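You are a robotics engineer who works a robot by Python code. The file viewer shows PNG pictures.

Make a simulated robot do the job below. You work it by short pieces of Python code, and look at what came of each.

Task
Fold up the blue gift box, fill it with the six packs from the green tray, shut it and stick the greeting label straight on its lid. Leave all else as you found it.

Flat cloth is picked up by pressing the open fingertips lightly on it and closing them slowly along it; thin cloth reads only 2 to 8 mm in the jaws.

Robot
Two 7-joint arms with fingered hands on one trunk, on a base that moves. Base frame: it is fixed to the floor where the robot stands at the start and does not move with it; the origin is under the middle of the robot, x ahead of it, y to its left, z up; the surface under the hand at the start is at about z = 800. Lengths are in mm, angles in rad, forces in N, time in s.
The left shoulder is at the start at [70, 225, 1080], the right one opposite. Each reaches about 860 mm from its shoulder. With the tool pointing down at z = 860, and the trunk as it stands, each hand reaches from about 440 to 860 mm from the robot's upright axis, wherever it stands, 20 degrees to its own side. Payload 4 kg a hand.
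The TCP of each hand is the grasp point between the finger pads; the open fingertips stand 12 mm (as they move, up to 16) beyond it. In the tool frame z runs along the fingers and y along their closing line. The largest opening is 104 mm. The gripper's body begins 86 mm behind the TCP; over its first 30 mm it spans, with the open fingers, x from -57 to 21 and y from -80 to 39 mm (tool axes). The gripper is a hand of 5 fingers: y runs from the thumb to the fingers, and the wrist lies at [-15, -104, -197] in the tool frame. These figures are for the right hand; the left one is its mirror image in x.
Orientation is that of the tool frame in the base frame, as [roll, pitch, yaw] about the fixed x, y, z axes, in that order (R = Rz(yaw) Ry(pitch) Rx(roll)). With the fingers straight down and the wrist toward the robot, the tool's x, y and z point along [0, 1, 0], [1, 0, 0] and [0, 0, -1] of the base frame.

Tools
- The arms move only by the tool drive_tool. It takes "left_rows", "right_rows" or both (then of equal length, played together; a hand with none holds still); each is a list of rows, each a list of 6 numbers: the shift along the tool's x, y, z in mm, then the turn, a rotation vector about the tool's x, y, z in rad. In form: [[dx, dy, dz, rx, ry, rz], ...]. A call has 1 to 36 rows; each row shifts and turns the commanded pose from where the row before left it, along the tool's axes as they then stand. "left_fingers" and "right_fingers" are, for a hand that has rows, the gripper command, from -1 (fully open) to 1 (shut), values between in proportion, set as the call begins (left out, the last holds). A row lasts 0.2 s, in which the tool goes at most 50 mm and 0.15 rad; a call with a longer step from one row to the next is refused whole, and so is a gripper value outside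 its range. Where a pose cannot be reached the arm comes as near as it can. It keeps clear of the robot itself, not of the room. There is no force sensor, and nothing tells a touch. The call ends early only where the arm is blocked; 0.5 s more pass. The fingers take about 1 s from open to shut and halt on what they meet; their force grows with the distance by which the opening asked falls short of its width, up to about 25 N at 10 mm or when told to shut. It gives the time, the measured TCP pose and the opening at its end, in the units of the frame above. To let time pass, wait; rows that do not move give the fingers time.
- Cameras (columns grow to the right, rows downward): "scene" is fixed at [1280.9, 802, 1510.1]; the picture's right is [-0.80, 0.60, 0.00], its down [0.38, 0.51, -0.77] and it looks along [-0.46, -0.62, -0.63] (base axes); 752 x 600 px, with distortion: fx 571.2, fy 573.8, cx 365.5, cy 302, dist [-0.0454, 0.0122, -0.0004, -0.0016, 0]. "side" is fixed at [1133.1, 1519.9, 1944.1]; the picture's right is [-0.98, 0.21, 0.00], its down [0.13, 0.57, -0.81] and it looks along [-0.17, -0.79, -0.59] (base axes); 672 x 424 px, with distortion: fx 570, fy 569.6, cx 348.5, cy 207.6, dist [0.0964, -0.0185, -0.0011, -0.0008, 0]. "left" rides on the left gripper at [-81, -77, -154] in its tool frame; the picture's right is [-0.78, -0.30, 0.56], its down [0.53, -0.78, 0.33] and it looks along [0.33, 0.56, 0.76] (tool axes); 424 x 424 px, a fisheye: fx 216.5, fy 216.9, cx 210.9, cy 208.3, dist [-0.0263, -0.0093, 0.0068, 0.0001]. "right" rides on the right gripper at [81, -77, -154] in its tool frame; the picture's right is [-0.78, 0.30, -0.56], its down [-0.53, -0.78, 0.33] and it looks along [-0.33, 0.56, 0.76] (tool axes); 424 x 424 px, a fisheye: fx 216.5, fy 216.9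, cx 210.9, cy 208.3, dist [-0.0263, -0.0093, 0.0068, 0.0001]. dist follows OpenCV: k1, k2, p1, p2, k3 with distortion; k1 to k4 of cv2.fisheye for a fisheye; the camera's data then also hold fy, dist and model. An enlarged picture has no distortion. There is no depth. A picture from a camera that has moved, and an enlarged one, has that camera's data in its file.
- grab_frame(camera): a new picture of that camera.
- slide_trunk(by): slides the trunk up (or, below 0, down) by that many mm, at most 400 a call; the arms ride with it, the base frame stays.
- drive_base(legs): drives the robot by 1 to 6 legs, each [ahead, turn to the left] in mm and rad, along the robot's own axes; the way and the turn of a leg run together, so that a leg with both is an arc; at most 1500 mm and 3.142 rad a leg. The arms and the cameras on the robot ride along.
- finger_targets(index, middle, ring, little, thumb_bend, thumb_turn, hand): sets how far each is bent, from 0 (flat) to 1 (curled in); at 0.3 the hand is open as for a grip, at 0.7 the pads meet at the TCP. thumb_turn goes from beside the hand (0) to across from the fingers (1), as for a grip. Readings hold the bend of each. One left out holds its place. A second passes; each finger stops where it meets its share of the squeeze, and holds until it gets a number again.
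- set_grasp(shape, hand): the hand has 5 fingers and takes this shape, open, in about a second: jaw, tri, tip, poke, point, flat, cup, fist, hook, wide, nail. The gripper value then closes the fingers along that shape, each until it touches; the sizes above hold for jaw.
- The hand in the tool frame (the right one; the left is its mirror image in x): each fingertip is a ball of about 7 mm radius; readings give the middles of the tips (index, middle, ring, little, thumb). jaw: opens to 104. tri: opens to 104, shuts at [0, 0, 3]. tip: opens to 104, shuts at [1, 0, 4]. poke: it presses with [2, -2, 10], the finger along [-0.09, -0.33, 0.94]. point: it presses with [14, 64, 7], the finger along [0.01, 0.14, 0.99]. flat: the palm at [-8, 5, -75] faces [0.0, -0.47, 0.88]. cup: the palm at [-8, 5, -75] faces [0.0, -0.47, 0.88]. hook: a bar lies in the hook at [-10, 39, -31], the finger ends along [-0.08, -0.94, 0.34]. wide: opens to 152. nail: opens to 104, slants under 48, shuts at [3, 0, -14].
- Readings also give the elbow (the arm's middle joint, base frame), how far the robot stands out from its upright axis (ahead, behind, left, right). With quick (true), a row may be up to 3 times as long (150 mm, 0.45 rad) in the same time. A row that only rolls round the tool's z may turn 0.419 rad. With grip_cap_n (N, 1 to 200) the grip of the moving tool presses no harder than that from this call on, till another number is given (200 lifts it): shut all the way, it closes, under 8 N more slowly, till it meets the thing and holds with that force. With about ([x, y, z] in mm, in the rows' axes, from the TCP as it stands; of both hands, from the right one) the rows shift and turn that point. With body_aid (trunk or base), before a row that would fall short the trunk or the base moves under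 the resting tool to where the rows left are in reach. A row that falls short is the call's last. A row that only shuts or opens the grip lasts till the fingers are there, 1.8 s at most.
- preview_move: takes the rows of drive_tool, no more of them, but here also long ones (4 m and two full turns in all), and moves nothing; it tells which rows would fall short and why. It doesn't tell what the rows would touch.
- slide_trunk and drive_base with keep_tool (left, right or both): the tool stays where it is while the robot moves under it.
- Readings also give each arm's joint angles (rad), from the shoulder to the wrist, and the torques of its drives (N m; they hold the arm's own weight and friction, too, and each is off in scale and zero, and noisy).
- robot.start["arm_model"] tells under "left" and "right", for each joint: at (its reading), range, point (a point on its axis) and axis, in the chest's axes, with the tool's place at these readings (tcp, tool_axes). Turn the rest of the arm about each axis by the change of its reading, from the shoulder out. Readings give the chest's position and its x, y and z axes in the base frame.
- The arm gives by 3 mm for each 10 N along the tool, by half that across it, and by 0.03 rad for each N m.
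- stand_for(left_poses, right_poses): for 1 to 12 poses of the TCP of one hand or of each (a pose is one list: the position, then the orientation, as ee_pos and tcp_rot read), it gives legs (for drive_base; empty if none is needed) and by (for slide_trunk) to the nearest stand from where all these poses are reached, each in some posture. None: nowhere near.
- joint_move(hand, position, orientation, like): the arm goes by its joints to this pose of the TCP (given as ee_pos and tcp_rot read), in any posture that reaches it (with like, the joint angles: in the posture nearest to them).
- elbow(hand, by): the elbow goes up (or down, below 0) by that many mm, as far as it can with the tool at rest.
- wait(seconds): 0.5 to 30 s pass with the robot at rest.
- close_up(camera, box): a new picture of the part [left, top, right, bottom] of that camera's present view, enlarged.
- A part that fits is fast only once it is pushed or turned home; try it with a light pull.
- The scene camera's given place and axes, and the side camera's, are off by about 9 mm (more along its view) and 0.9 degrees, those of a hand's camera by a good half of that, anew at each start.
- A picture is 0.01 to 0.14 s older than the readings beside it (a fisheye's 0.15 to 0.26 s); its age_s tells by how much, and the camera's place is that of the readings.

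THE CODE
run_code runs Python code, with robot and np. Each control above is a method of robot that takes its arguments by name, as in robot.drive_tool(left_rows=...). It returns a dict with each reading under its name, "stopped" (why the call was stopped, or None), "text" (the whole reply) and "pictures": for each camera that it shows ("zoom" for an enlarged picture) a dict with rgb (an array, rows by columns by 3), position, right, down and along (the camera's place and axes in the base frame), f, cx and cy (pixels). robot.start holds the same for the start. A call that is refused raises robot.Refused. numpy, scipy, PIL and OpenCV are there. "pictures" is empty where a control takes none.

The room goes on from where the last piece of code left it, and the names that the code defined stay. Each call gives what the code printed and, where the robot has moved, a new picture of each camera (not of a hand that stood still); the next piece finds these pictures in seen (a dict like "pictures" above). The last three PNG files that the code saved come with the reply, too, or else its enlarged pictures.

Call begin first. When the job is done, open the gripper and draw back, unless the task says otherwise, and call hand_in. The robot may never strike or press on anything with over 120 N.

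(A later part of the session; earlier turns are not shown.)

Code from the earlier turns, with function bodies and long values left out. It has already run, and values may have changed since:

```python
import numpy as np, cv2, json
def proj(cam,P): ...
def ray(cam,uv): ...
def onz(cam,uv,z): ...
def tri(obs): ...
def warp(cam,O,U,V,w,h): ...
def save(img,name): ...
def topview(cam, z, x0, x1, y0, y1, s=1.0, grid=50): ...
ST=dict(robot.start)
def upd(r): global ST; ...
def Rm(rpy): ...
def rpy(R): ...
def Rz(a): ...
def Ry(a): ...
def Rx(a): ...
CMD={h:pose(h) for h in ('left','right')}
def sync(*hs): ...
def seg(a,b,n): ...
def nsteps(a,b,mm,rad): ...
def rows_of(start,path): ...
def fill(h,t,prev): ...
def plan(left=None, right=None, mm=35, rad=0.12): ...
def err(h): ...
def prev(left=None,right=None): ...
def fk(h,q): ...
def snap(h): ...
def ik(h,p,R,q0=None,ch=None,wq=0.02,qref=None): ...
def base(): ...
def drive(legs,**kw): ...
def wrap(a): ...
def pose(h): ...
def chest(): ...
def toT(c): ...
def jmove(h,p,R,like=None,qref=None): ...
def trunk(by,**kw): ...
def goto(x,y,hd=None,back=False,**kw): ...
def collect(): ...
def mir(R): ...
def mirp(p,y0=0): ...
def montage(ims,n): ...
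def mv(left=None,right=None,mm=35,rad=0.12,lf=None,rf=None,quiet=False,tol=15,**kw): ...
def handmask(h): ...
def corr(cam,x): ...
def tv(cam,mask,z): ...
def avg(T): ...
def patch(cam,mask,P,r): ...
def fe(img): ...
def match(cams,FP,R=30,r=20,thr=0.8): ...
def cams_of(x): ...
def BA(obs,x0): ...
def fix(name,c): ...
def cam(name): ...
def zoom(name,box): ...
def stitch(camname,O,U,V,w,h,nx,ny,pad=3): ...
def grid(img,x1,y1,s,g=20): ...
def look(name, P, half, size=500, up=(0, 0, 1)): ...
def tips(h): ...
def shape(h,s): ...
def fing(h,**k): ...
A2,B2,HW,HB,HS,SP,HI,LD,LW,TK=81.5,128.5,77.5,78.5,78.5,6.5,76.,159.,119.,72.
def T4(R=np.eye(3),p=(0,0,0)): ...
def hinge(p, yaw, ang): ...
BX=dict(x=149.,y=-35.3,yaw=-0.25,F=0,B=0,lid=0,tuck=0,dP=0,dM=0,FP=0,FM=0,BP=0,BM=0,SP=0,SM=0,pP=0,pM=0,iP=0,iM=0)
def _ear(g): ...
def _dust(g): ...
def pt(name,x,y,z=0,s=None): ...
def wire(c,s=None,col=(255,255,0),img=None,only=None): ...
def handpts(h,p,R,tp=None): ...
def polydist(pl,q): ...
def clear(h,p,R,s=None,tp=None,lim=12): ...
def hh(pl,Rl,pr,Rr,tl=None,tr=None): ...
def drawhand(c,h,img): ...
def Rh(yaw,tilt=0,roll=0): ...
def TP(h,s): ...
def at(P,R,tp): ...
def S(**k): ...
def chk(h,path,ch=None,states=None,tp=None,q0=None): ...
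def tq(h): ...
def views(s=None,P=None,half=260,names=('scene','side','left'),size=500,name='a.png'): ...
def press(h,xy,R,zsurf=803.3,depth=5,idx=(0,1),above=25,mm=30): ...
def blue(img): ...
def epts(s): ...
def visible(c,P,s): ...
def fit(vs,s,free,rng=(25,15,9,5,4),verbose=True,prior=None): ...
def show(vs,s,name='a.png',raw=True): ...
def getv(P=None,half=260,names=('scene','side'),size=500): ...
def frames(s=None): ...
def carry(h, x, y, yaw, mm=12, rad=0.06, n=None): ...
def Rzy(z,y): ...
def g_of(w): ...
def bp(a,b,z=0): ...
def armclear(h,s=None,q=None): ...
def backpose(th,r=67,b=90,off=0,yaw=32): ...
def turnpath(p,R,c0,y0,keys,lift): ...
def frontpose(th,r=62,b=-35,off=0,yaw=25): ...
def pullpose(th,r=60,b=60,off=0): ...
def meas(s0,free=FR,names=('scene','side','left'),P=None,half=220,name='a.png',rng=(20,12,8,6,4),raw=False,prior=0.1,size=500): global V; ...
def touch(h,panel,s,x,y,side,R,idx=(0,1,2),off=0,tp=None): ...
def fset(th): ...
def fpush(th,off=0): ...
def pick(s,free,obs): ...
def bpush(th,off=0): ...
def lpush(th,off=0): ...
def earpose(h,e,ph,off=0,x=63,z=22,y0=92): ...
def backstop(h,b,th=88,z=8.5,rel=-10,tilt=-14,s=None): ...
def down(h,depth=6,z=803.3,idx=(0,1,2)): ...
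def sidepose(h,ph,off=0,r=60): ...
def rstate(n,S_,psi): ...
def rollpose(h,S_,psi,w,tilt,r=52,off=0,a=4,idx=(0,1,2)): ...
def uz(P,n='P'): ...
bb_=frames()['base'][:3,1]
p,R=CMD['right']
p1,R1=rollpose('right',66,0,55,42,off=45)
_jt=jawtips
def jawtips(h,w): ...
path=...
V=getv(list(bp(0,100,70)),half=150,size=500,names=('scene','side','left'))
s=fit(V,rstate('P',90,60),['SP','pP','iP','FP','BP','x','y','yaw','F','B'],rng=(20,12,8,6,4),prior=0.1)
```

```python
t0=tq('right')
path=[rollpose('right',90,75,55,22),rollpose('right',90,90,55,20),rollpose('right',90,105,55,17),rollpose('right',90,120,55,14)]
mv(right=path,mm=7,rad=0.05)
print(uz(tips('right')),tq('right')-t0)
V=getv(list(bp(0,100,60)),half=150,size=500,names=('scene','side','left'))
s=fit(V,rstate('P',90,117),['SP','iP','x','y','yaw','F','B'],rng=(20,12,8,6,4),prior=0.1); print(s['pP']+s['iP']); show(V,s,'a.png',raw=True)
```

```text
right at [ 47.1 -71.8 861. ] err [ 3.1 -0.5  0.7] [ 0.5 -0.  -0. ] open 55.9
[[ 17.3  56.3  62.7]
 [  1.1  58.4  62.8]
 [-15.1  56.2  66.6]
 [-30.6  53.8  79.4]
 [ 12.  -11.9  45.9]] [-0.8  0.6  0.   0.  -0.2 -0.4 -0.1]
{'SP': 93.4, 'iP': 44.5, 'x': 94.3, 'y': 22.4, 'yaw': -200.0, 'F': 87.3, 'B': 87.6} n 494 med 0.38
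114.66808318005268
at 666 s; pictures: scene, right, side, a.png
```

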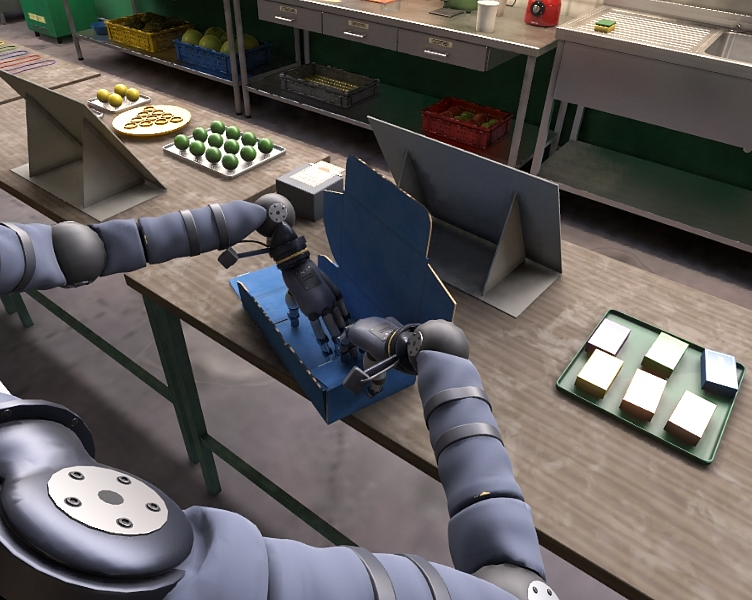

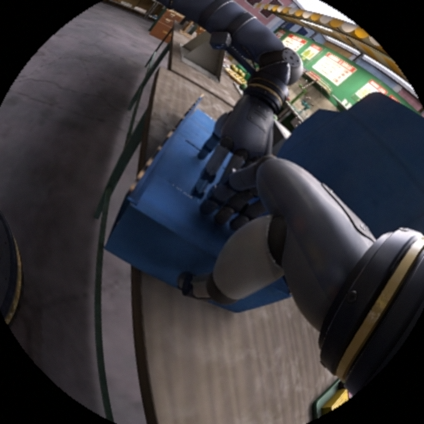

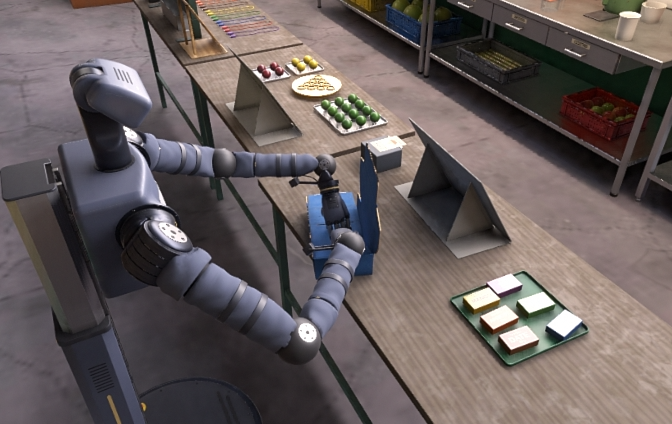

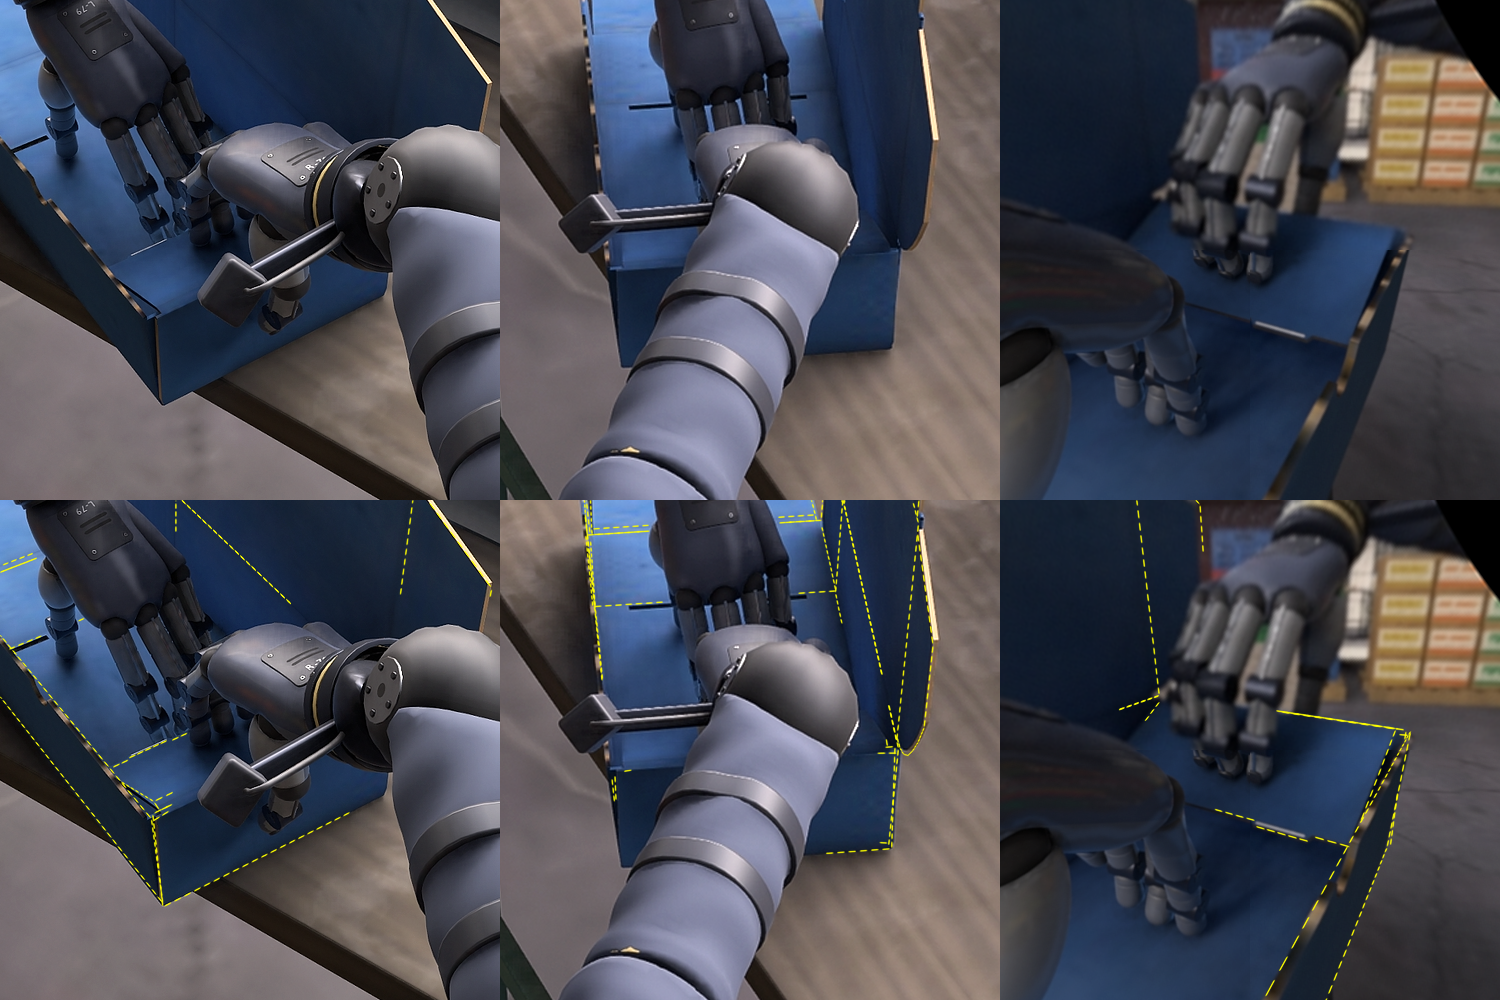

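```python
BX.update({k:s[k] for k in ('x','y','yaw','F','B')})
for psi,w,t in [(132,50,12),(143,44,10),(152,37,8),(160,31,6),(166,25,4)]:
    mv(right=[rollpose('right',90,psi,w,t)],mm=6,rad=0.05,rf=g_of(w))
    print(uz(tips('right'))[[0,1,2,4]].tolist())
V=getv(list(bp(0,110,45)),half=130,size=500,names=('scene','side','left'))
s=fit(V,rstate('P',90,163),['SP','iP','x','y','yaw','F','B'],rng=(12,8,6,4),prior=0.1); print(s['pP']+s['iP']); show(V,s,'a.png',raw=True)
```

```text
right at [ 44.2 -75.1 853.2] err [1.7 0.6 1.8] [ 0.5 -0.1 -0.1] open 49.8
[[19.5, 53.0, 53.8], [2.9, 52.7, 53.3], [-14.3, 52.0, 57.3], [13.1, -11.7, 40.7]]
right at [ 43.1 -79.3 844.1] err [ 1.5 -1.  -0.2] [ 0.4  0.1 -0.2] open 44.4
[[19.8, 45.5, 42.5], [1.7, 45.3, 40.9], [-15.0, 44.1, 45.8], [13.3, -11.1, 33.5]]
right at [ 42.1 -80.9 840.2] err [ 1.4 -0.3  0.4] [ 0.4 -0.2 -0.1] open 39.0
[[19.5, 41.7, 37.2], [3.3, 42.0, 37.3], [-14.3, 39.2, 40.6], [14.1, -7.2, 32.5]]
right at [ 39.9 -84.7 835.1] err [ 0.2 -1.4 -1.7] [ 0.5 -0.2  0. ] open 30.2
[[20.7, 32.4, 30.7], [3.2, 32.3, 31.6], [-13.6, 31.0, 34.1], [14.5, -7.0, 28.2]]
right at [ 40.1 -84.4 834.8] err [ 0.9  0.5 -0.5] [ 0.3 -0.3  0.1] open 27.5
[[20.4, 29.3, 30.6], [4.1, 30.7, 29.2], [-12.5, 29.6, 32.4], [14.5, -4.6, 29.5]]
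{'SP': 92.8, 'iP': 58.4, 'x': 94.6, 'y': 22.4, 'yaw': -200.1, 'F': 87.6, 'B': 87.8} n 371 med 0.49
148.42229408255196
at 674 s; pictures: scene, right, side, a.png
```

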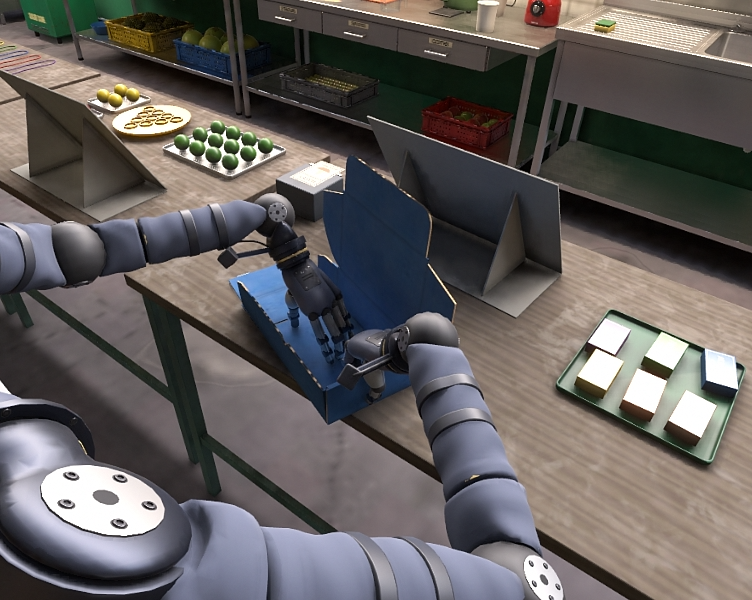

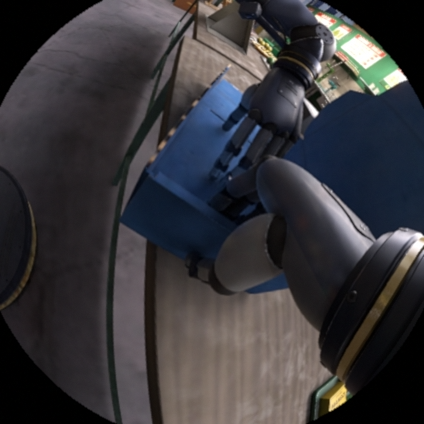

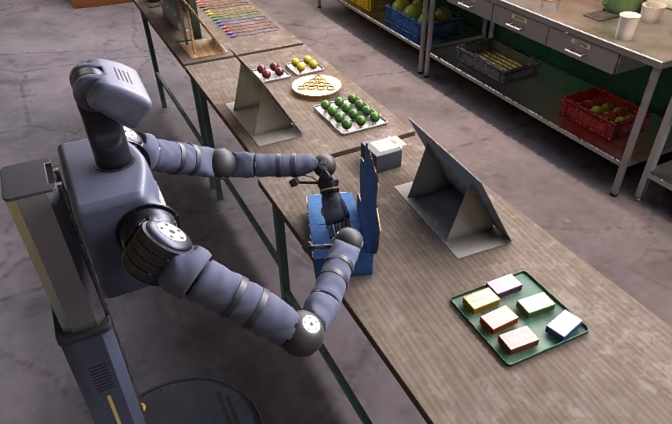

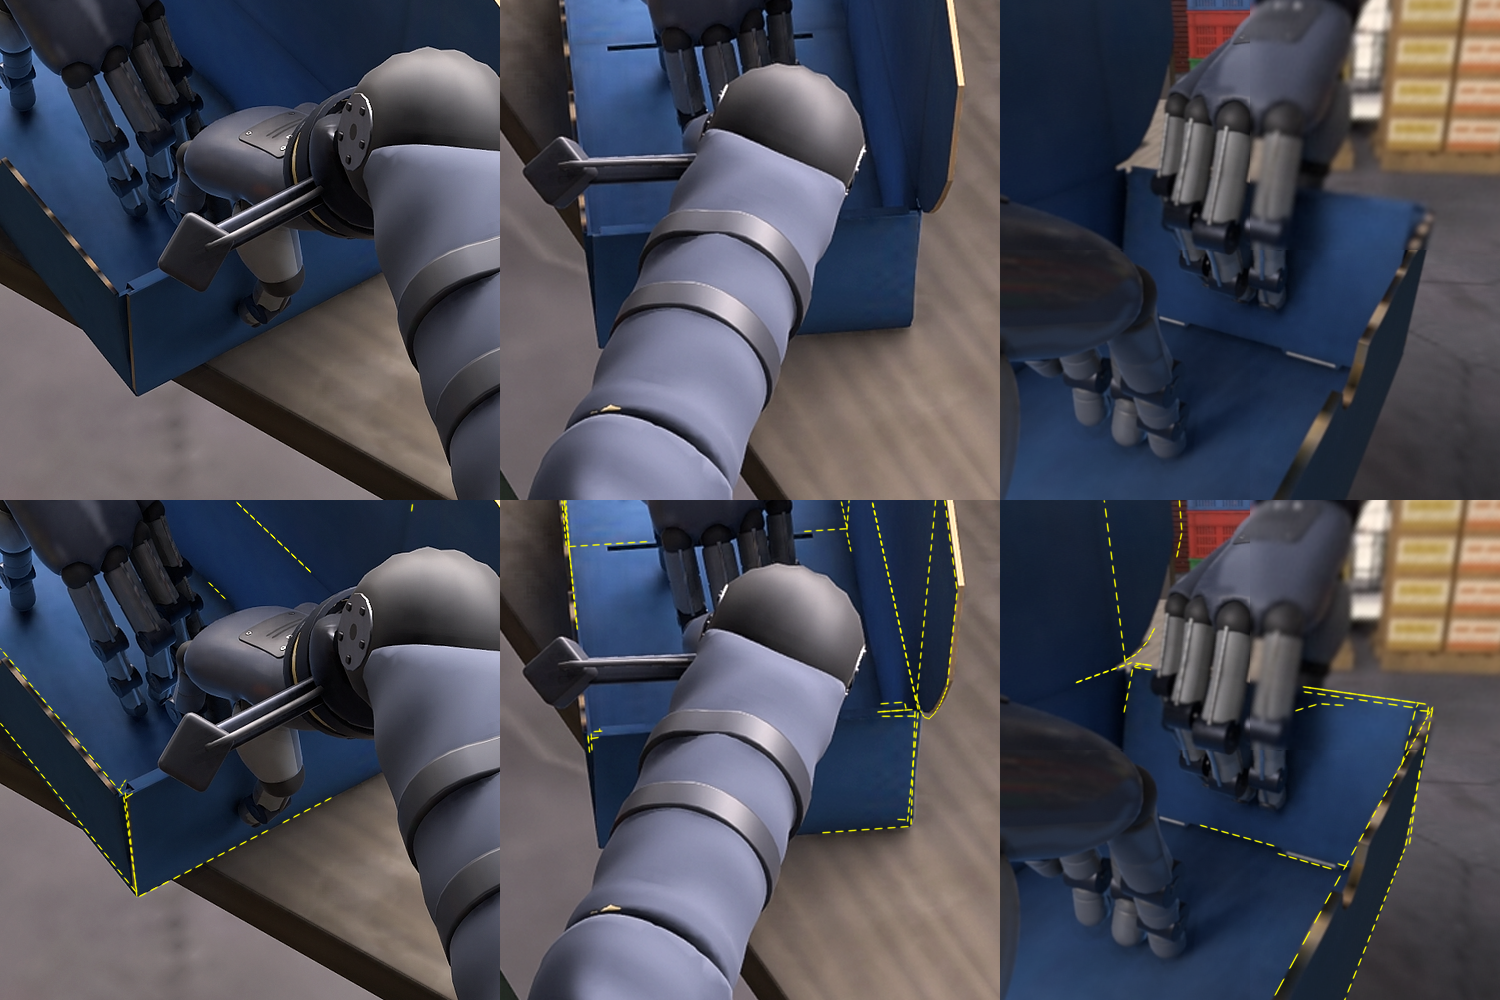

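```python
def wallpose(h,u,z,a=15,tilt=0):
    g=1 if h=='right' else -1; yb=BX['yaw']+180
    return (bp(a,g*(B2-u),z),Rh(yb+g*90,tilt))
print(uz(CMD['right'][0]))
for u,z,w,t in [(9,29,19,3),(6,29,11,2),(4,29,0,2)]:
    mv(right=[wallpose('right',u,z,14.5,t)],mm=4,rad=0.05,rf=g_of(w))
    print(uz(tips('right'))[[0,1,2,4]].tolist())
V=getv(list(bp(0,110,45)),half=110,size=500,names=('scene','right','left'))
s=fit(V,rstate('P',90,175),['SP','iP','x','y','yaw','F','B'],rng=(12,8,6,4),prior=0.1); print(s['pP']+s['iP']); show(V,s,'a.png',raw=True)
```

```text
[[15.1  8.7 32.3]]
right at [ 42.1 -83.  834.7] err [2.3 1.9 2.7] [ 0.3 -0.4 -0.1] open 23.7
[[19.6, 30.4, 28.5], [2.0, 30.4, 29.2], [-14.1, 30.9, 32.5], [13.0, -3.2, 28.3]]
right at [ 41.7 -83.3 834.9] err [3.  4.4 2.9] [ 0.6 -0.5  0.2] open 20.8
[[18.1, 30.2, 28.7], [2.4, 30.0, 29.2], [-13.3, 28.8, 32.6], [13.1, -3.0, 29.7]]
right at [ 41.2 -86.  834.7] err [3.2 3.6 2.7] [ 0.5 -0.5  0.3] open 20.4
[[17.3, 26.6, 29.3], [1.4, 26.6, 29.1], [-13.8, 26.2, 32.3], [12.5, -4.8, 29.8]]
{'SP': 90.9, 'iP': 71.9, 'x': 93.2, 'y': 23.5, 'yaw': -199.0, 'F': 87.1, 'B': 87.3} n 263 med 0.89
161.858297906105
at 681 s; pictures: scene, right, side, a.png
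```

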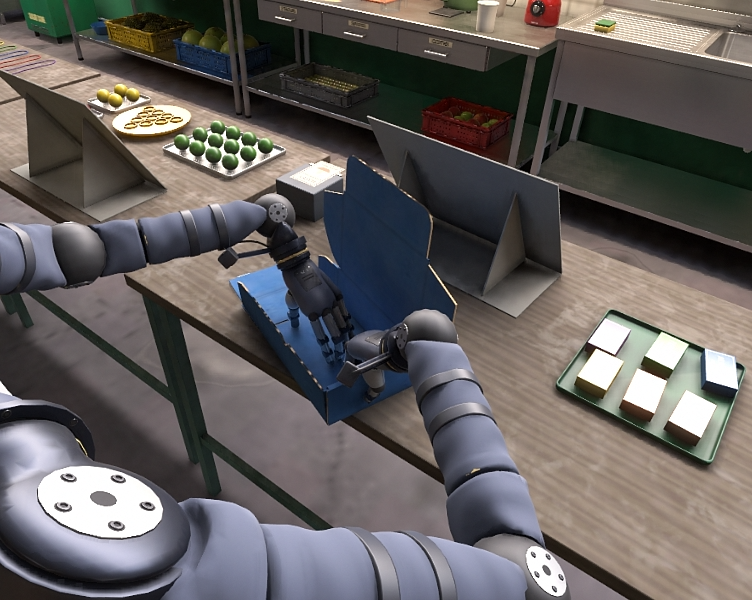

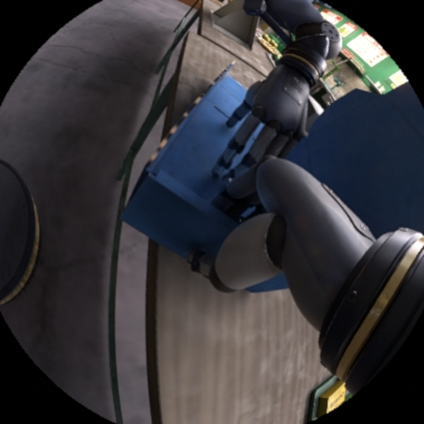

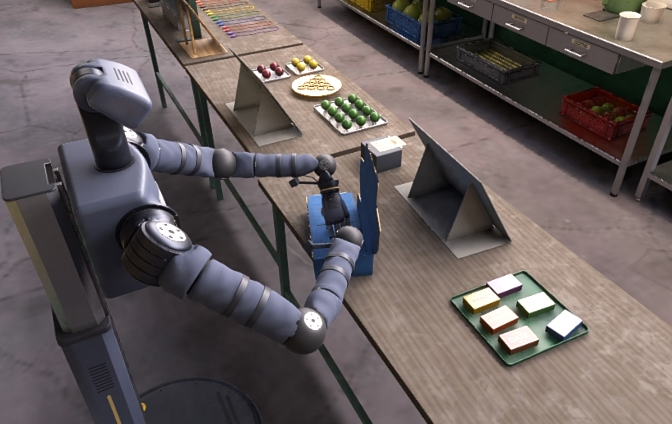

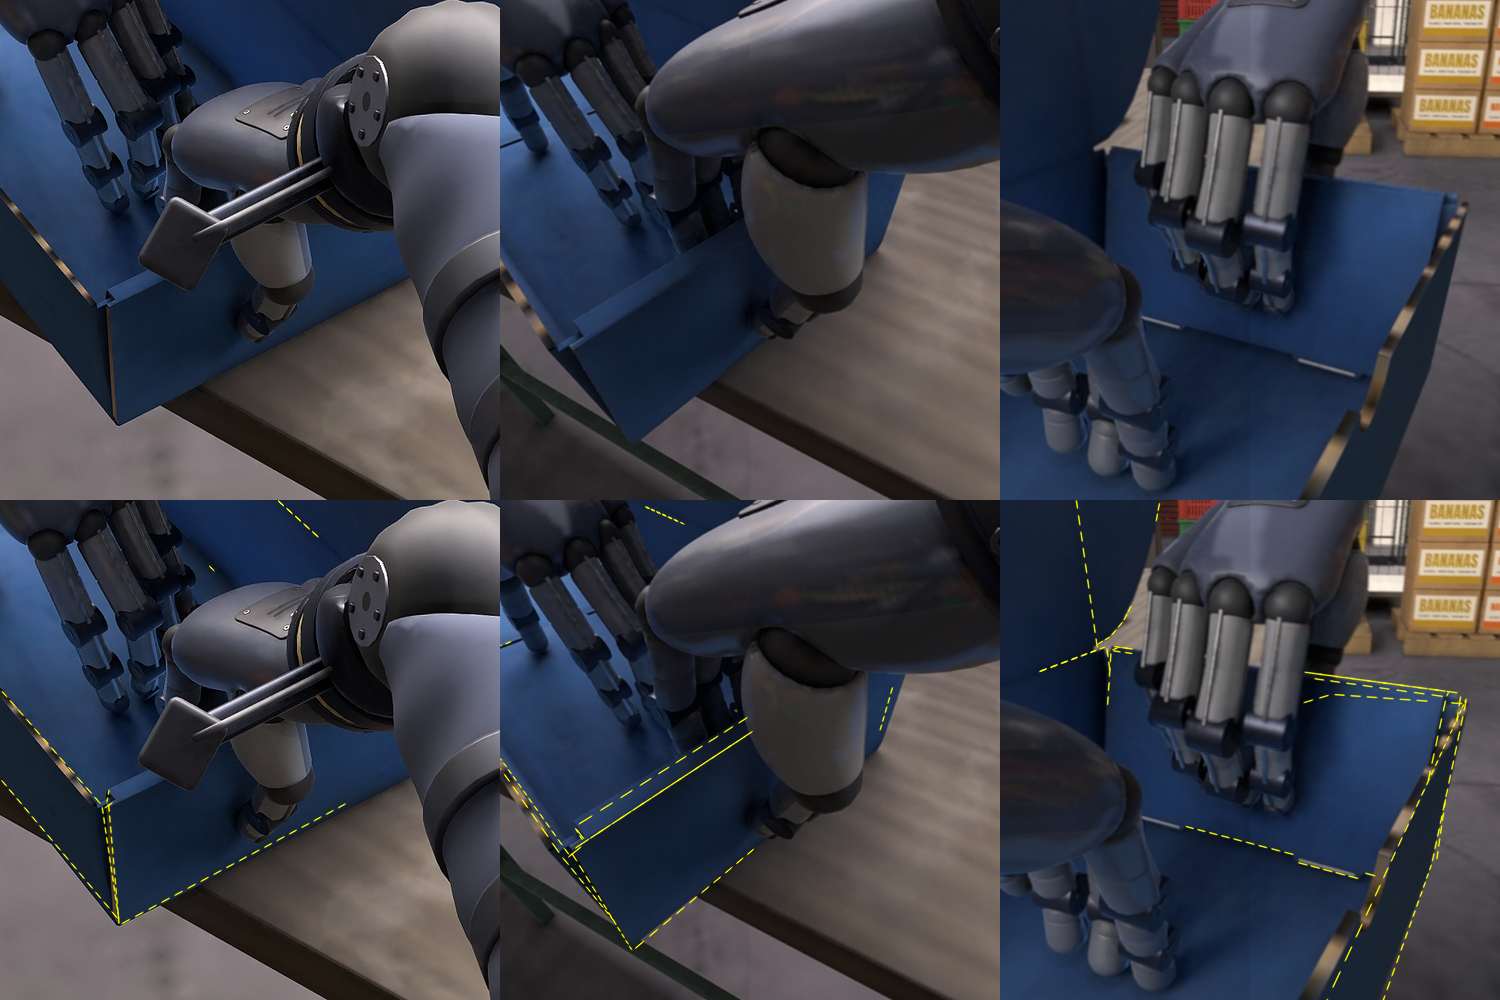

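```python
A=look('left',bp(43,110,3),35,500); B=look('left',bp(-43,110,3),40,500); C=look('scene',bp(75,125,72),28,500)
D=look('right',bp(72,125,75),25,500); E=look('left',bp(68,122,72),25,500); F_=look('side',bp(-70,125,75),30,500)
def br(im,g=0.6): return (255*(im/255.)**g).astype(np.uint8)
save(np.vstack([np.hstack([br(v['rgb']) for v in (A,B,C)]),np.hstack([br(v['rgb']) for v in (D,E,F_)])]),'a.png')
print(ST['right_finger bends'] if 'right_finger bends' in ST else [k for k in ST])
```

```text
['stopped', 'text', 't', 'left_ee_pos', 'left_tcp_rot', 'left_opening', 'left_shape', 'left_bend', 'left_fingertips', 'left_joint angles', 'left_joint torques', 'left_elbow', 'right_ee_pos', 'right_tcp_rot', 'right_opening', 'right_shape', 'right_bend', 'right_fingertips', 'right_joint angles', 'right_joint torques', 'right_elbow', 'trunk travel left (down, up)', 'robot x, y, heading', 'stands out', 'chest position', 'chest axes', 'pictures', 'arm_model', "left joints allow a turn about the tool's z of", "right joints allow a turn about the tool's z of", 'taken', 'right hand out of reach, approached as far as the arm can', 'left hand out of reach, approached as far as the arm can']
at 687 s; pictures: a.png
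```

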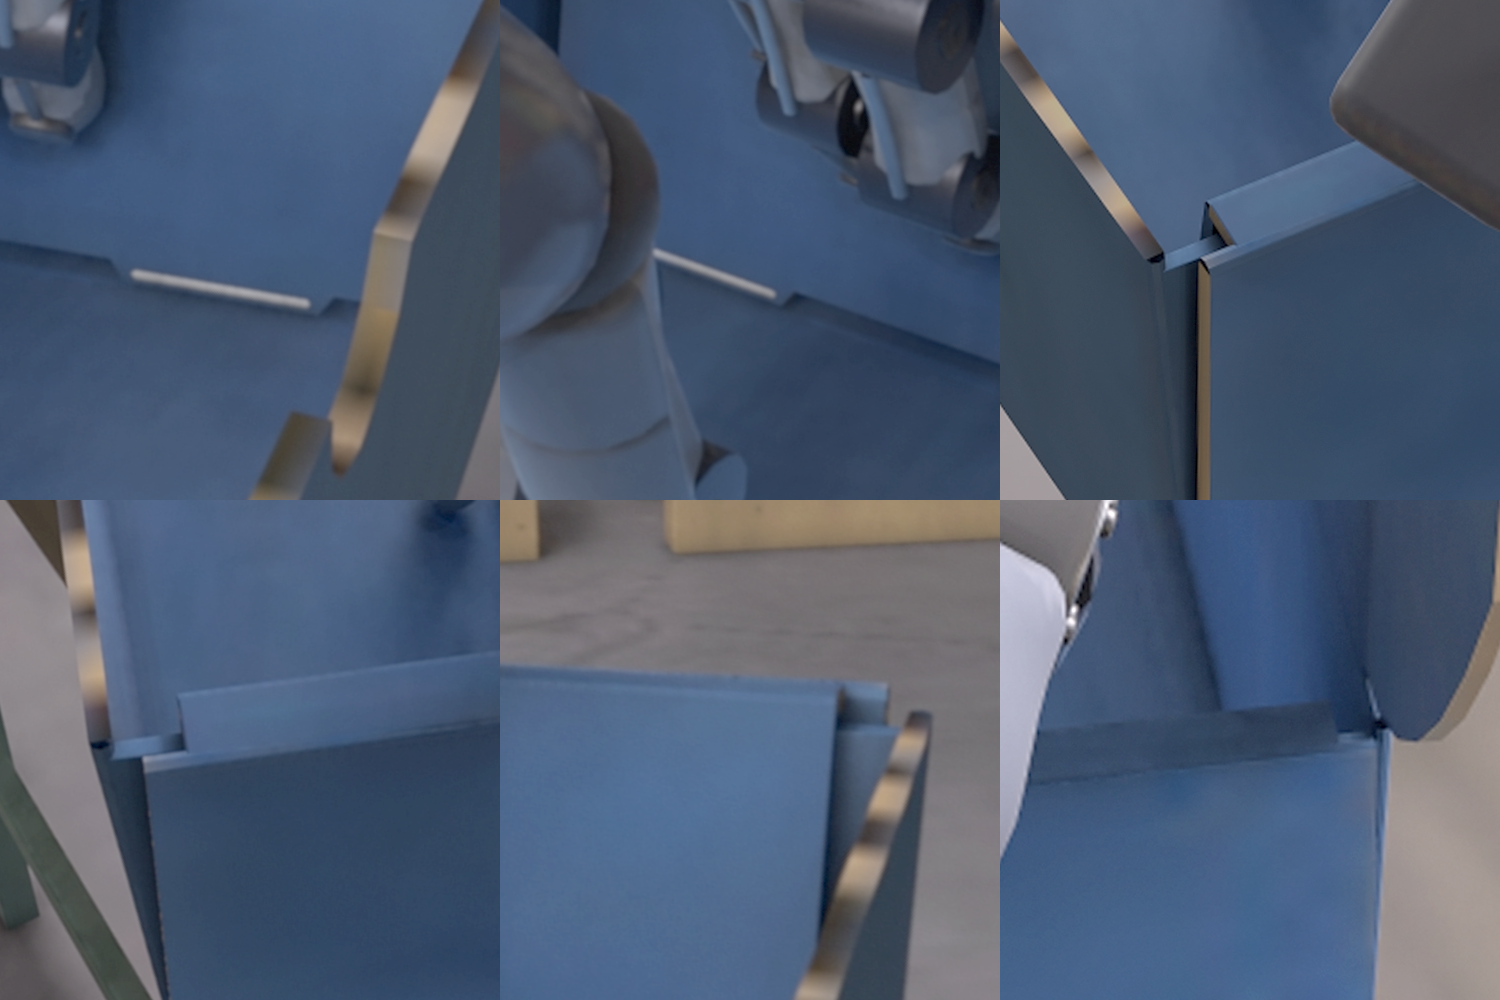

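```python
mv(right=[wallpose('right',11,29,14.5,2)],mm=4,rf=g_of(33))
print(uz(tips('right'))[[0,1,2,4]].tolist())
p,R=wallpose('right',12,15,14.5,0); print(clear('right',p,R,rstate('P',90,163),lim=10))
mv(right=[(p,R)],mm=4)
print(uz(tips('right'))[[0,1,2,4]].tolist())
mv(right=[wallpose('right',10,15,14.5,0)]*3,mm=4,rf=1,grip_cap_n=200)
print(uz(tips('right'))[[0,1,2,4]].tolist(),ST['right_bend'])
def tabs(n='P',cam_='left',name='a.png'):
    g=1 if n=='P' else -1
    A=look(cam_,bp(43,110*g,3),35,500); B=look(cam_,bp(0,110*g,35),90,500); C=look('scene',bp(60,125*g,50),70,500)
    save(np.hstack([br(v['rgb']) for v in (A,B,C)]),name)
tabs()
```

```text
right at [ 41.8 -82.5 831.8] err [ 1.4  0.5 -0.2] [-0.  -0.  -0.1] open 31.3
[[19.5, 33.8, 27.1], [1.8, 33.9, 26.5], [-14.7, 34.8, 29.0], [13.1, -9.5, 25.8]]
{'base': 'f1:3', 'SP': 'th:0', 'pP': 'th:6', 'iP': 'f1:-2', 'table': 'f1:7'}
right at [ 42.1 -82.1 819.4] err [ 1.3 -0.   1.4] [ 0.3 -0.2  0.1] open 33.5
[[19.0, 35.8, 12.4], [2.0, 35.7, 12.9], [-13.7, 36.5, 16.8], [13.2, -12.2, 13.1]]
right at [ 41.4 -83.  817.4] err [ 1.3  0.9 -0.6] [ 0.2 -0.3  0.2] open 18.0
[[19.5, 27.7, 10.5], [2.0, 27.9, 10.9], [-14.3, 26.3, 14.8], [13.2, -5.2, 11.7]] [0.64, 0.63, 0.64, 0.67, 0.63, 1.0]
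at 695 s; pictures: scene, right, side, a.png
```

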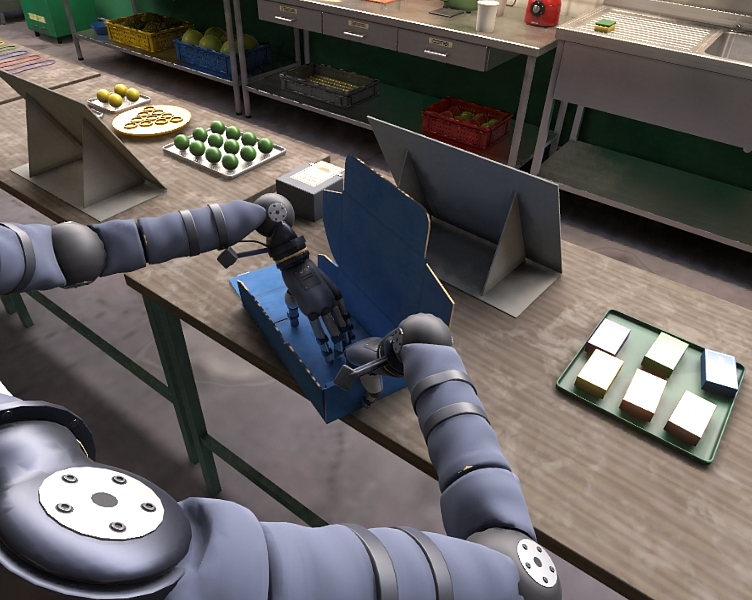

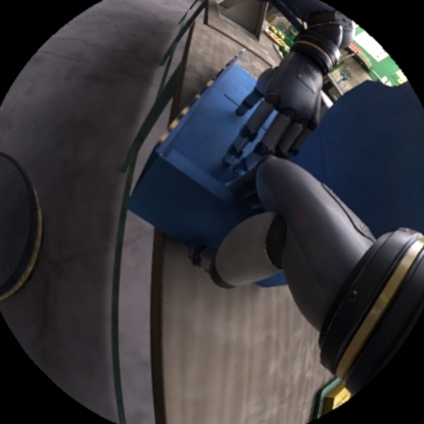

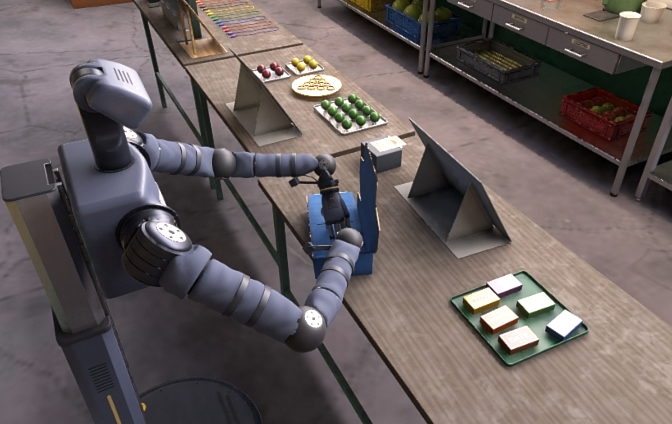

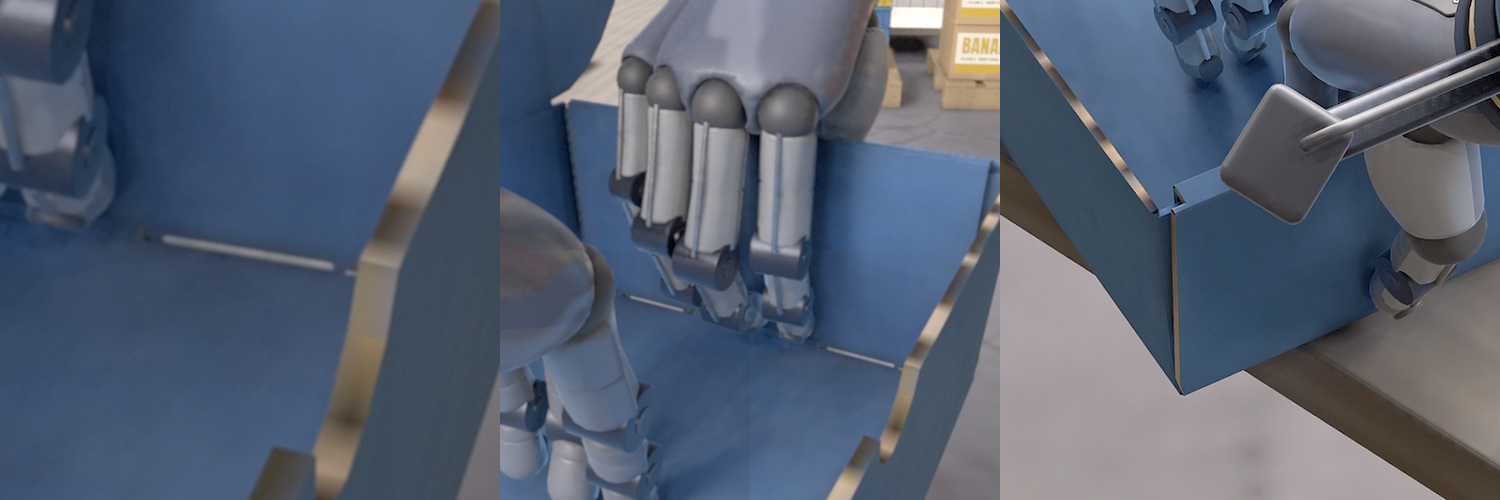

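```python
V=getv(list(bp(0,20,50)),half=210,size=600,names=('scene','side','right'))
s=fit(V,rstate('P',90,175),['SP','x','y','yaw','F','B'],rng=(12,8,6,4),prior=0.1); show(V,s,'b.png',raw=False)
BX.update({k:s[k] for k in ('x','y','yaw','F','B')})
A=look('left',bp(43,118,3),30,600); B=look('left',bp(-43,118,3),35,600)
ims=[]
for v,a0 in ((A,43),(B,-43)):
    im=br(v['rgb'],0.5).copy()
    for u in (0,7,15,25):
        uv=proj(v,np.array([bp(a0-22,B2-u,1.4),bp(a0+22,B2-u,1.4)]))
        for q in uv: cv2.circle(im,tuple(np.round(q).astype(int).tolist()),3,(255,255,0) if u!=7 else (255,0,0),-1)
    ims.append(im)
save(np.hstack(ims),'a.png'); print(uz(tips('right')))
```

```text
{'SP': 88.8, 'x': 94.8, 'y': 25.2, 'yaw': -200.4, 'F': 87.6, 'B': 87.8} n 746 med 0.46
[[ 18.3  24.8  10.5]
 [  0.8  25.2  10.9]
 [-15.5  23.6  14.8]
 [-30.1  22.3  26.4]
 [ 11.8  -8.1  11.7]]
at 703 s; pictures: b.png, a.png
```

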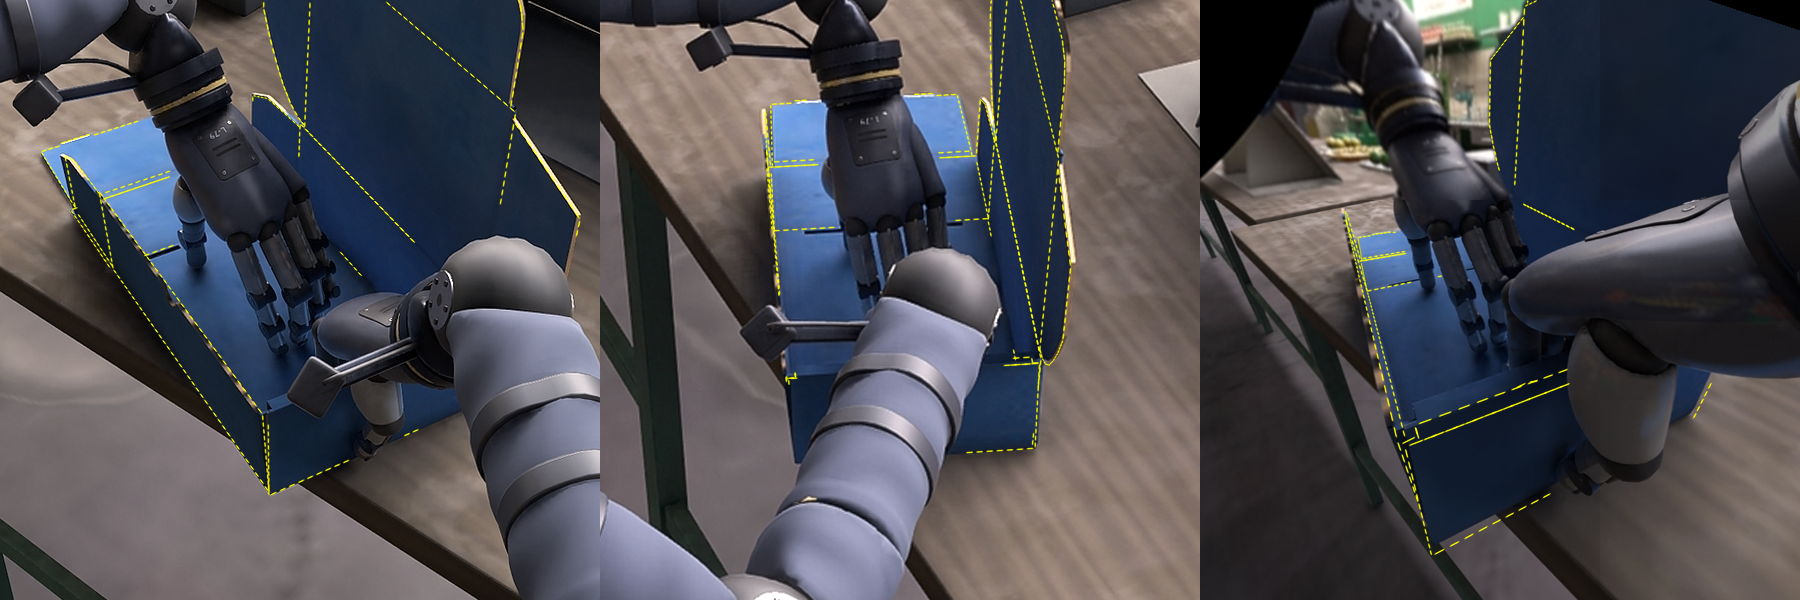

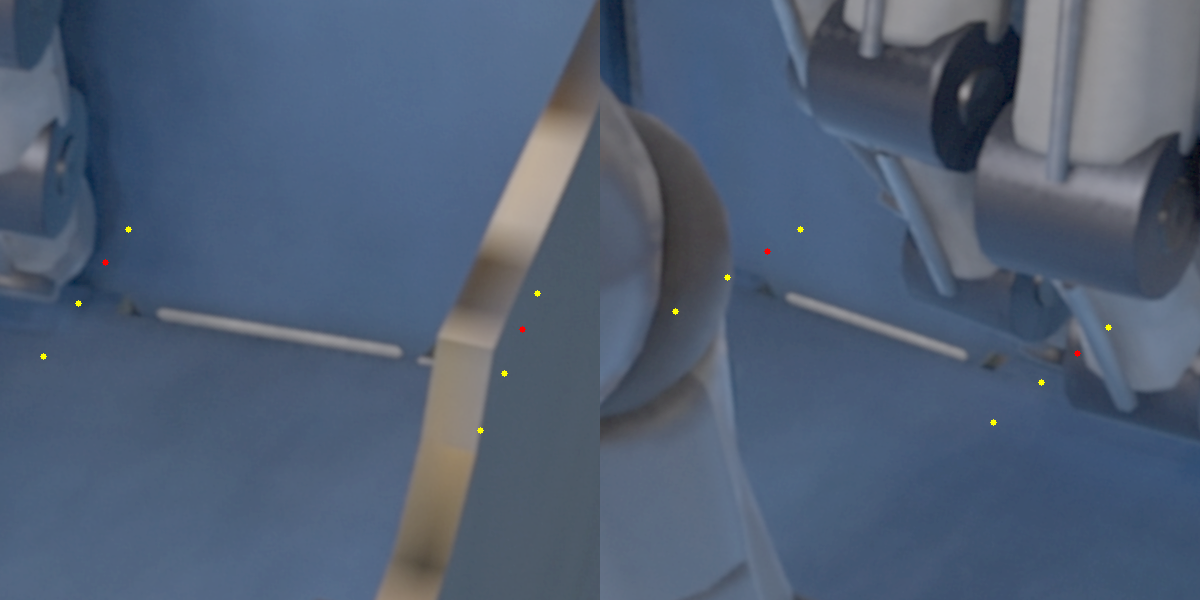

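```python
sync('right'); p0,R0=CMD['right']; print(uz(p0))
def rep(h='right',n='P'): print(' open',ST[h+'_opening'],uz(tips(h),n)[[0,1,2,4]].tolist(),ST[h+'_bend'])
mv(right=[(p0,R0)]*4,rf=1,quiet=True); rep()
mv(right=[(p0+[0,0,2.5],R0)]*3,rf=1,quiet=True); rep()
mv(right=[(p0+bb_*3+[0,0,1],R0)]*3,rf=1,quiet=True); rep()
mv(right=[(p0+bb_*3,R0)]*3,rf=g_of(24),quiet=True); rep()
mv(right=[(p0+bb_*3,R0)]*4,rf=1,quiet=True); rep()
tabs()
```

```text
[[12.3  8.4 14.4]]
 open 9.7 [[17.3, 16.6, 9.7], [2.6, 15.7, 12.4], [-15.5, 16.8, 13.9], [13.3, -2.5, 11.2]] [0.7, 0.7, 0.7, 0.69, 0.67, 1.0]
 open 9.6 [[17.3, 16.6, 10.0], [2.6, 15.7, 12.7], [-15.5, 16.8, 14.1], [13.3, -2.5, 11.5]] [0.7, 0.7, 0.7, 0.69, 0.67, 1.0]
 open 6.9 [[17.4, 13.9, 12.2], [-0.3, 14.1, 14.0], [-15.3, 14.1, 16.4], [13.4, -5.3, 13.7]] [0.7, 0.7, 0.7, 0.69, 0.67, 1.0]
 open 26.0 [[18.4, 22.8, 10.2], [1.2, 24.6, 9.8], [-16.2, 24.9, 13.8], [11.4, -14.3, 10.7]] [0.61, 0.61, 0.61, 0.61, 0.6, 1.0]
 open 4.5 [[17.5, 12.9, 11.2], [1.8, 14.7, 10.7], [-14.7, 14.3, 14.8], [13.2, -4.6, 12.9]] [0.69, 0.69, 0.69, 0.7, 0.67, 1.0]
at 714 s; pictures: scene, right, side, a.png
```

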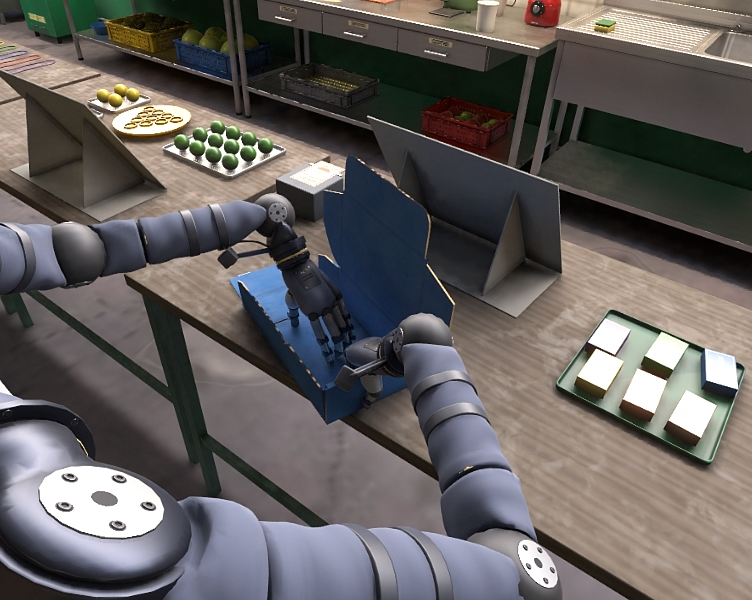

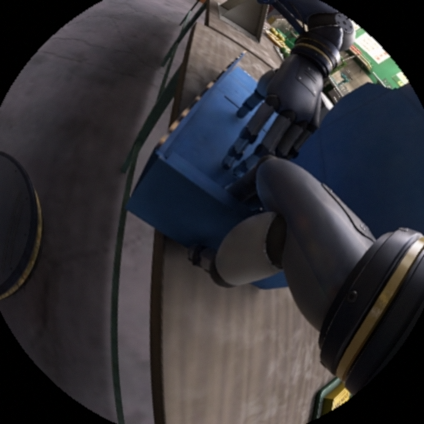

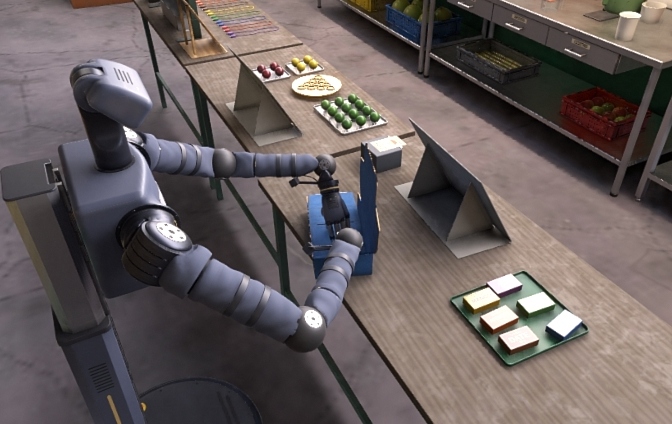

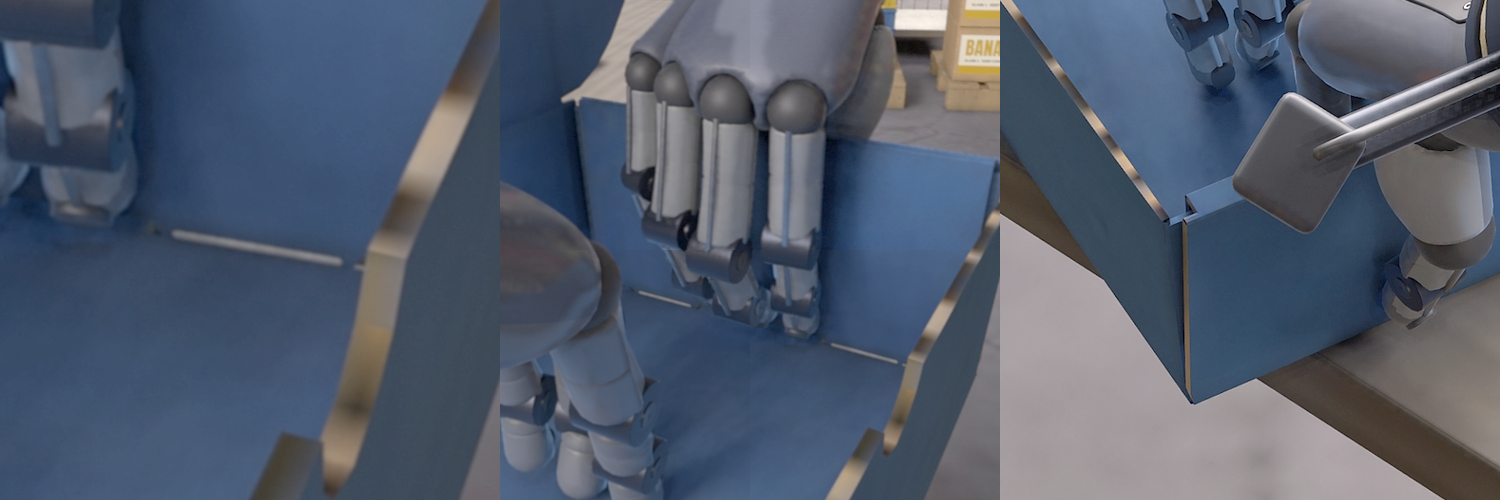

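```python
p,R=CMD['right']
mv(right=[(p,R)]*3,rf=g_of(50),quiet=True)
mv(right=[(p+[0,0,95],R),(p+[0,0,130]+bb_*50,Rh(BX['yaw']+270,12))],mm=25)
V=getv(list(bp(0,40,50)),half=200,size=500,names=('scene','side','left'))
s=fit(V,rstate('P',90,180),['SP','x','y','yaw','F','B'],rng=(12,8,6,4),prior=0.1); show(V,s,'b.png',raw=True)
tabs()
```

```text
right at [  22.3 -134.1  947.8] err [-1.1 -1.3  0.4] [-0.2  0.2 -0.2] open 49.8
{'SP': 92.1, 'x': 94.7, 'y': 23.7, 'yaw': -200.4, 'F': 87.6, 'B': 87.9} n 800 med 0.8
at 727 s; pictures: scene, right, side, b.png, a.png
```

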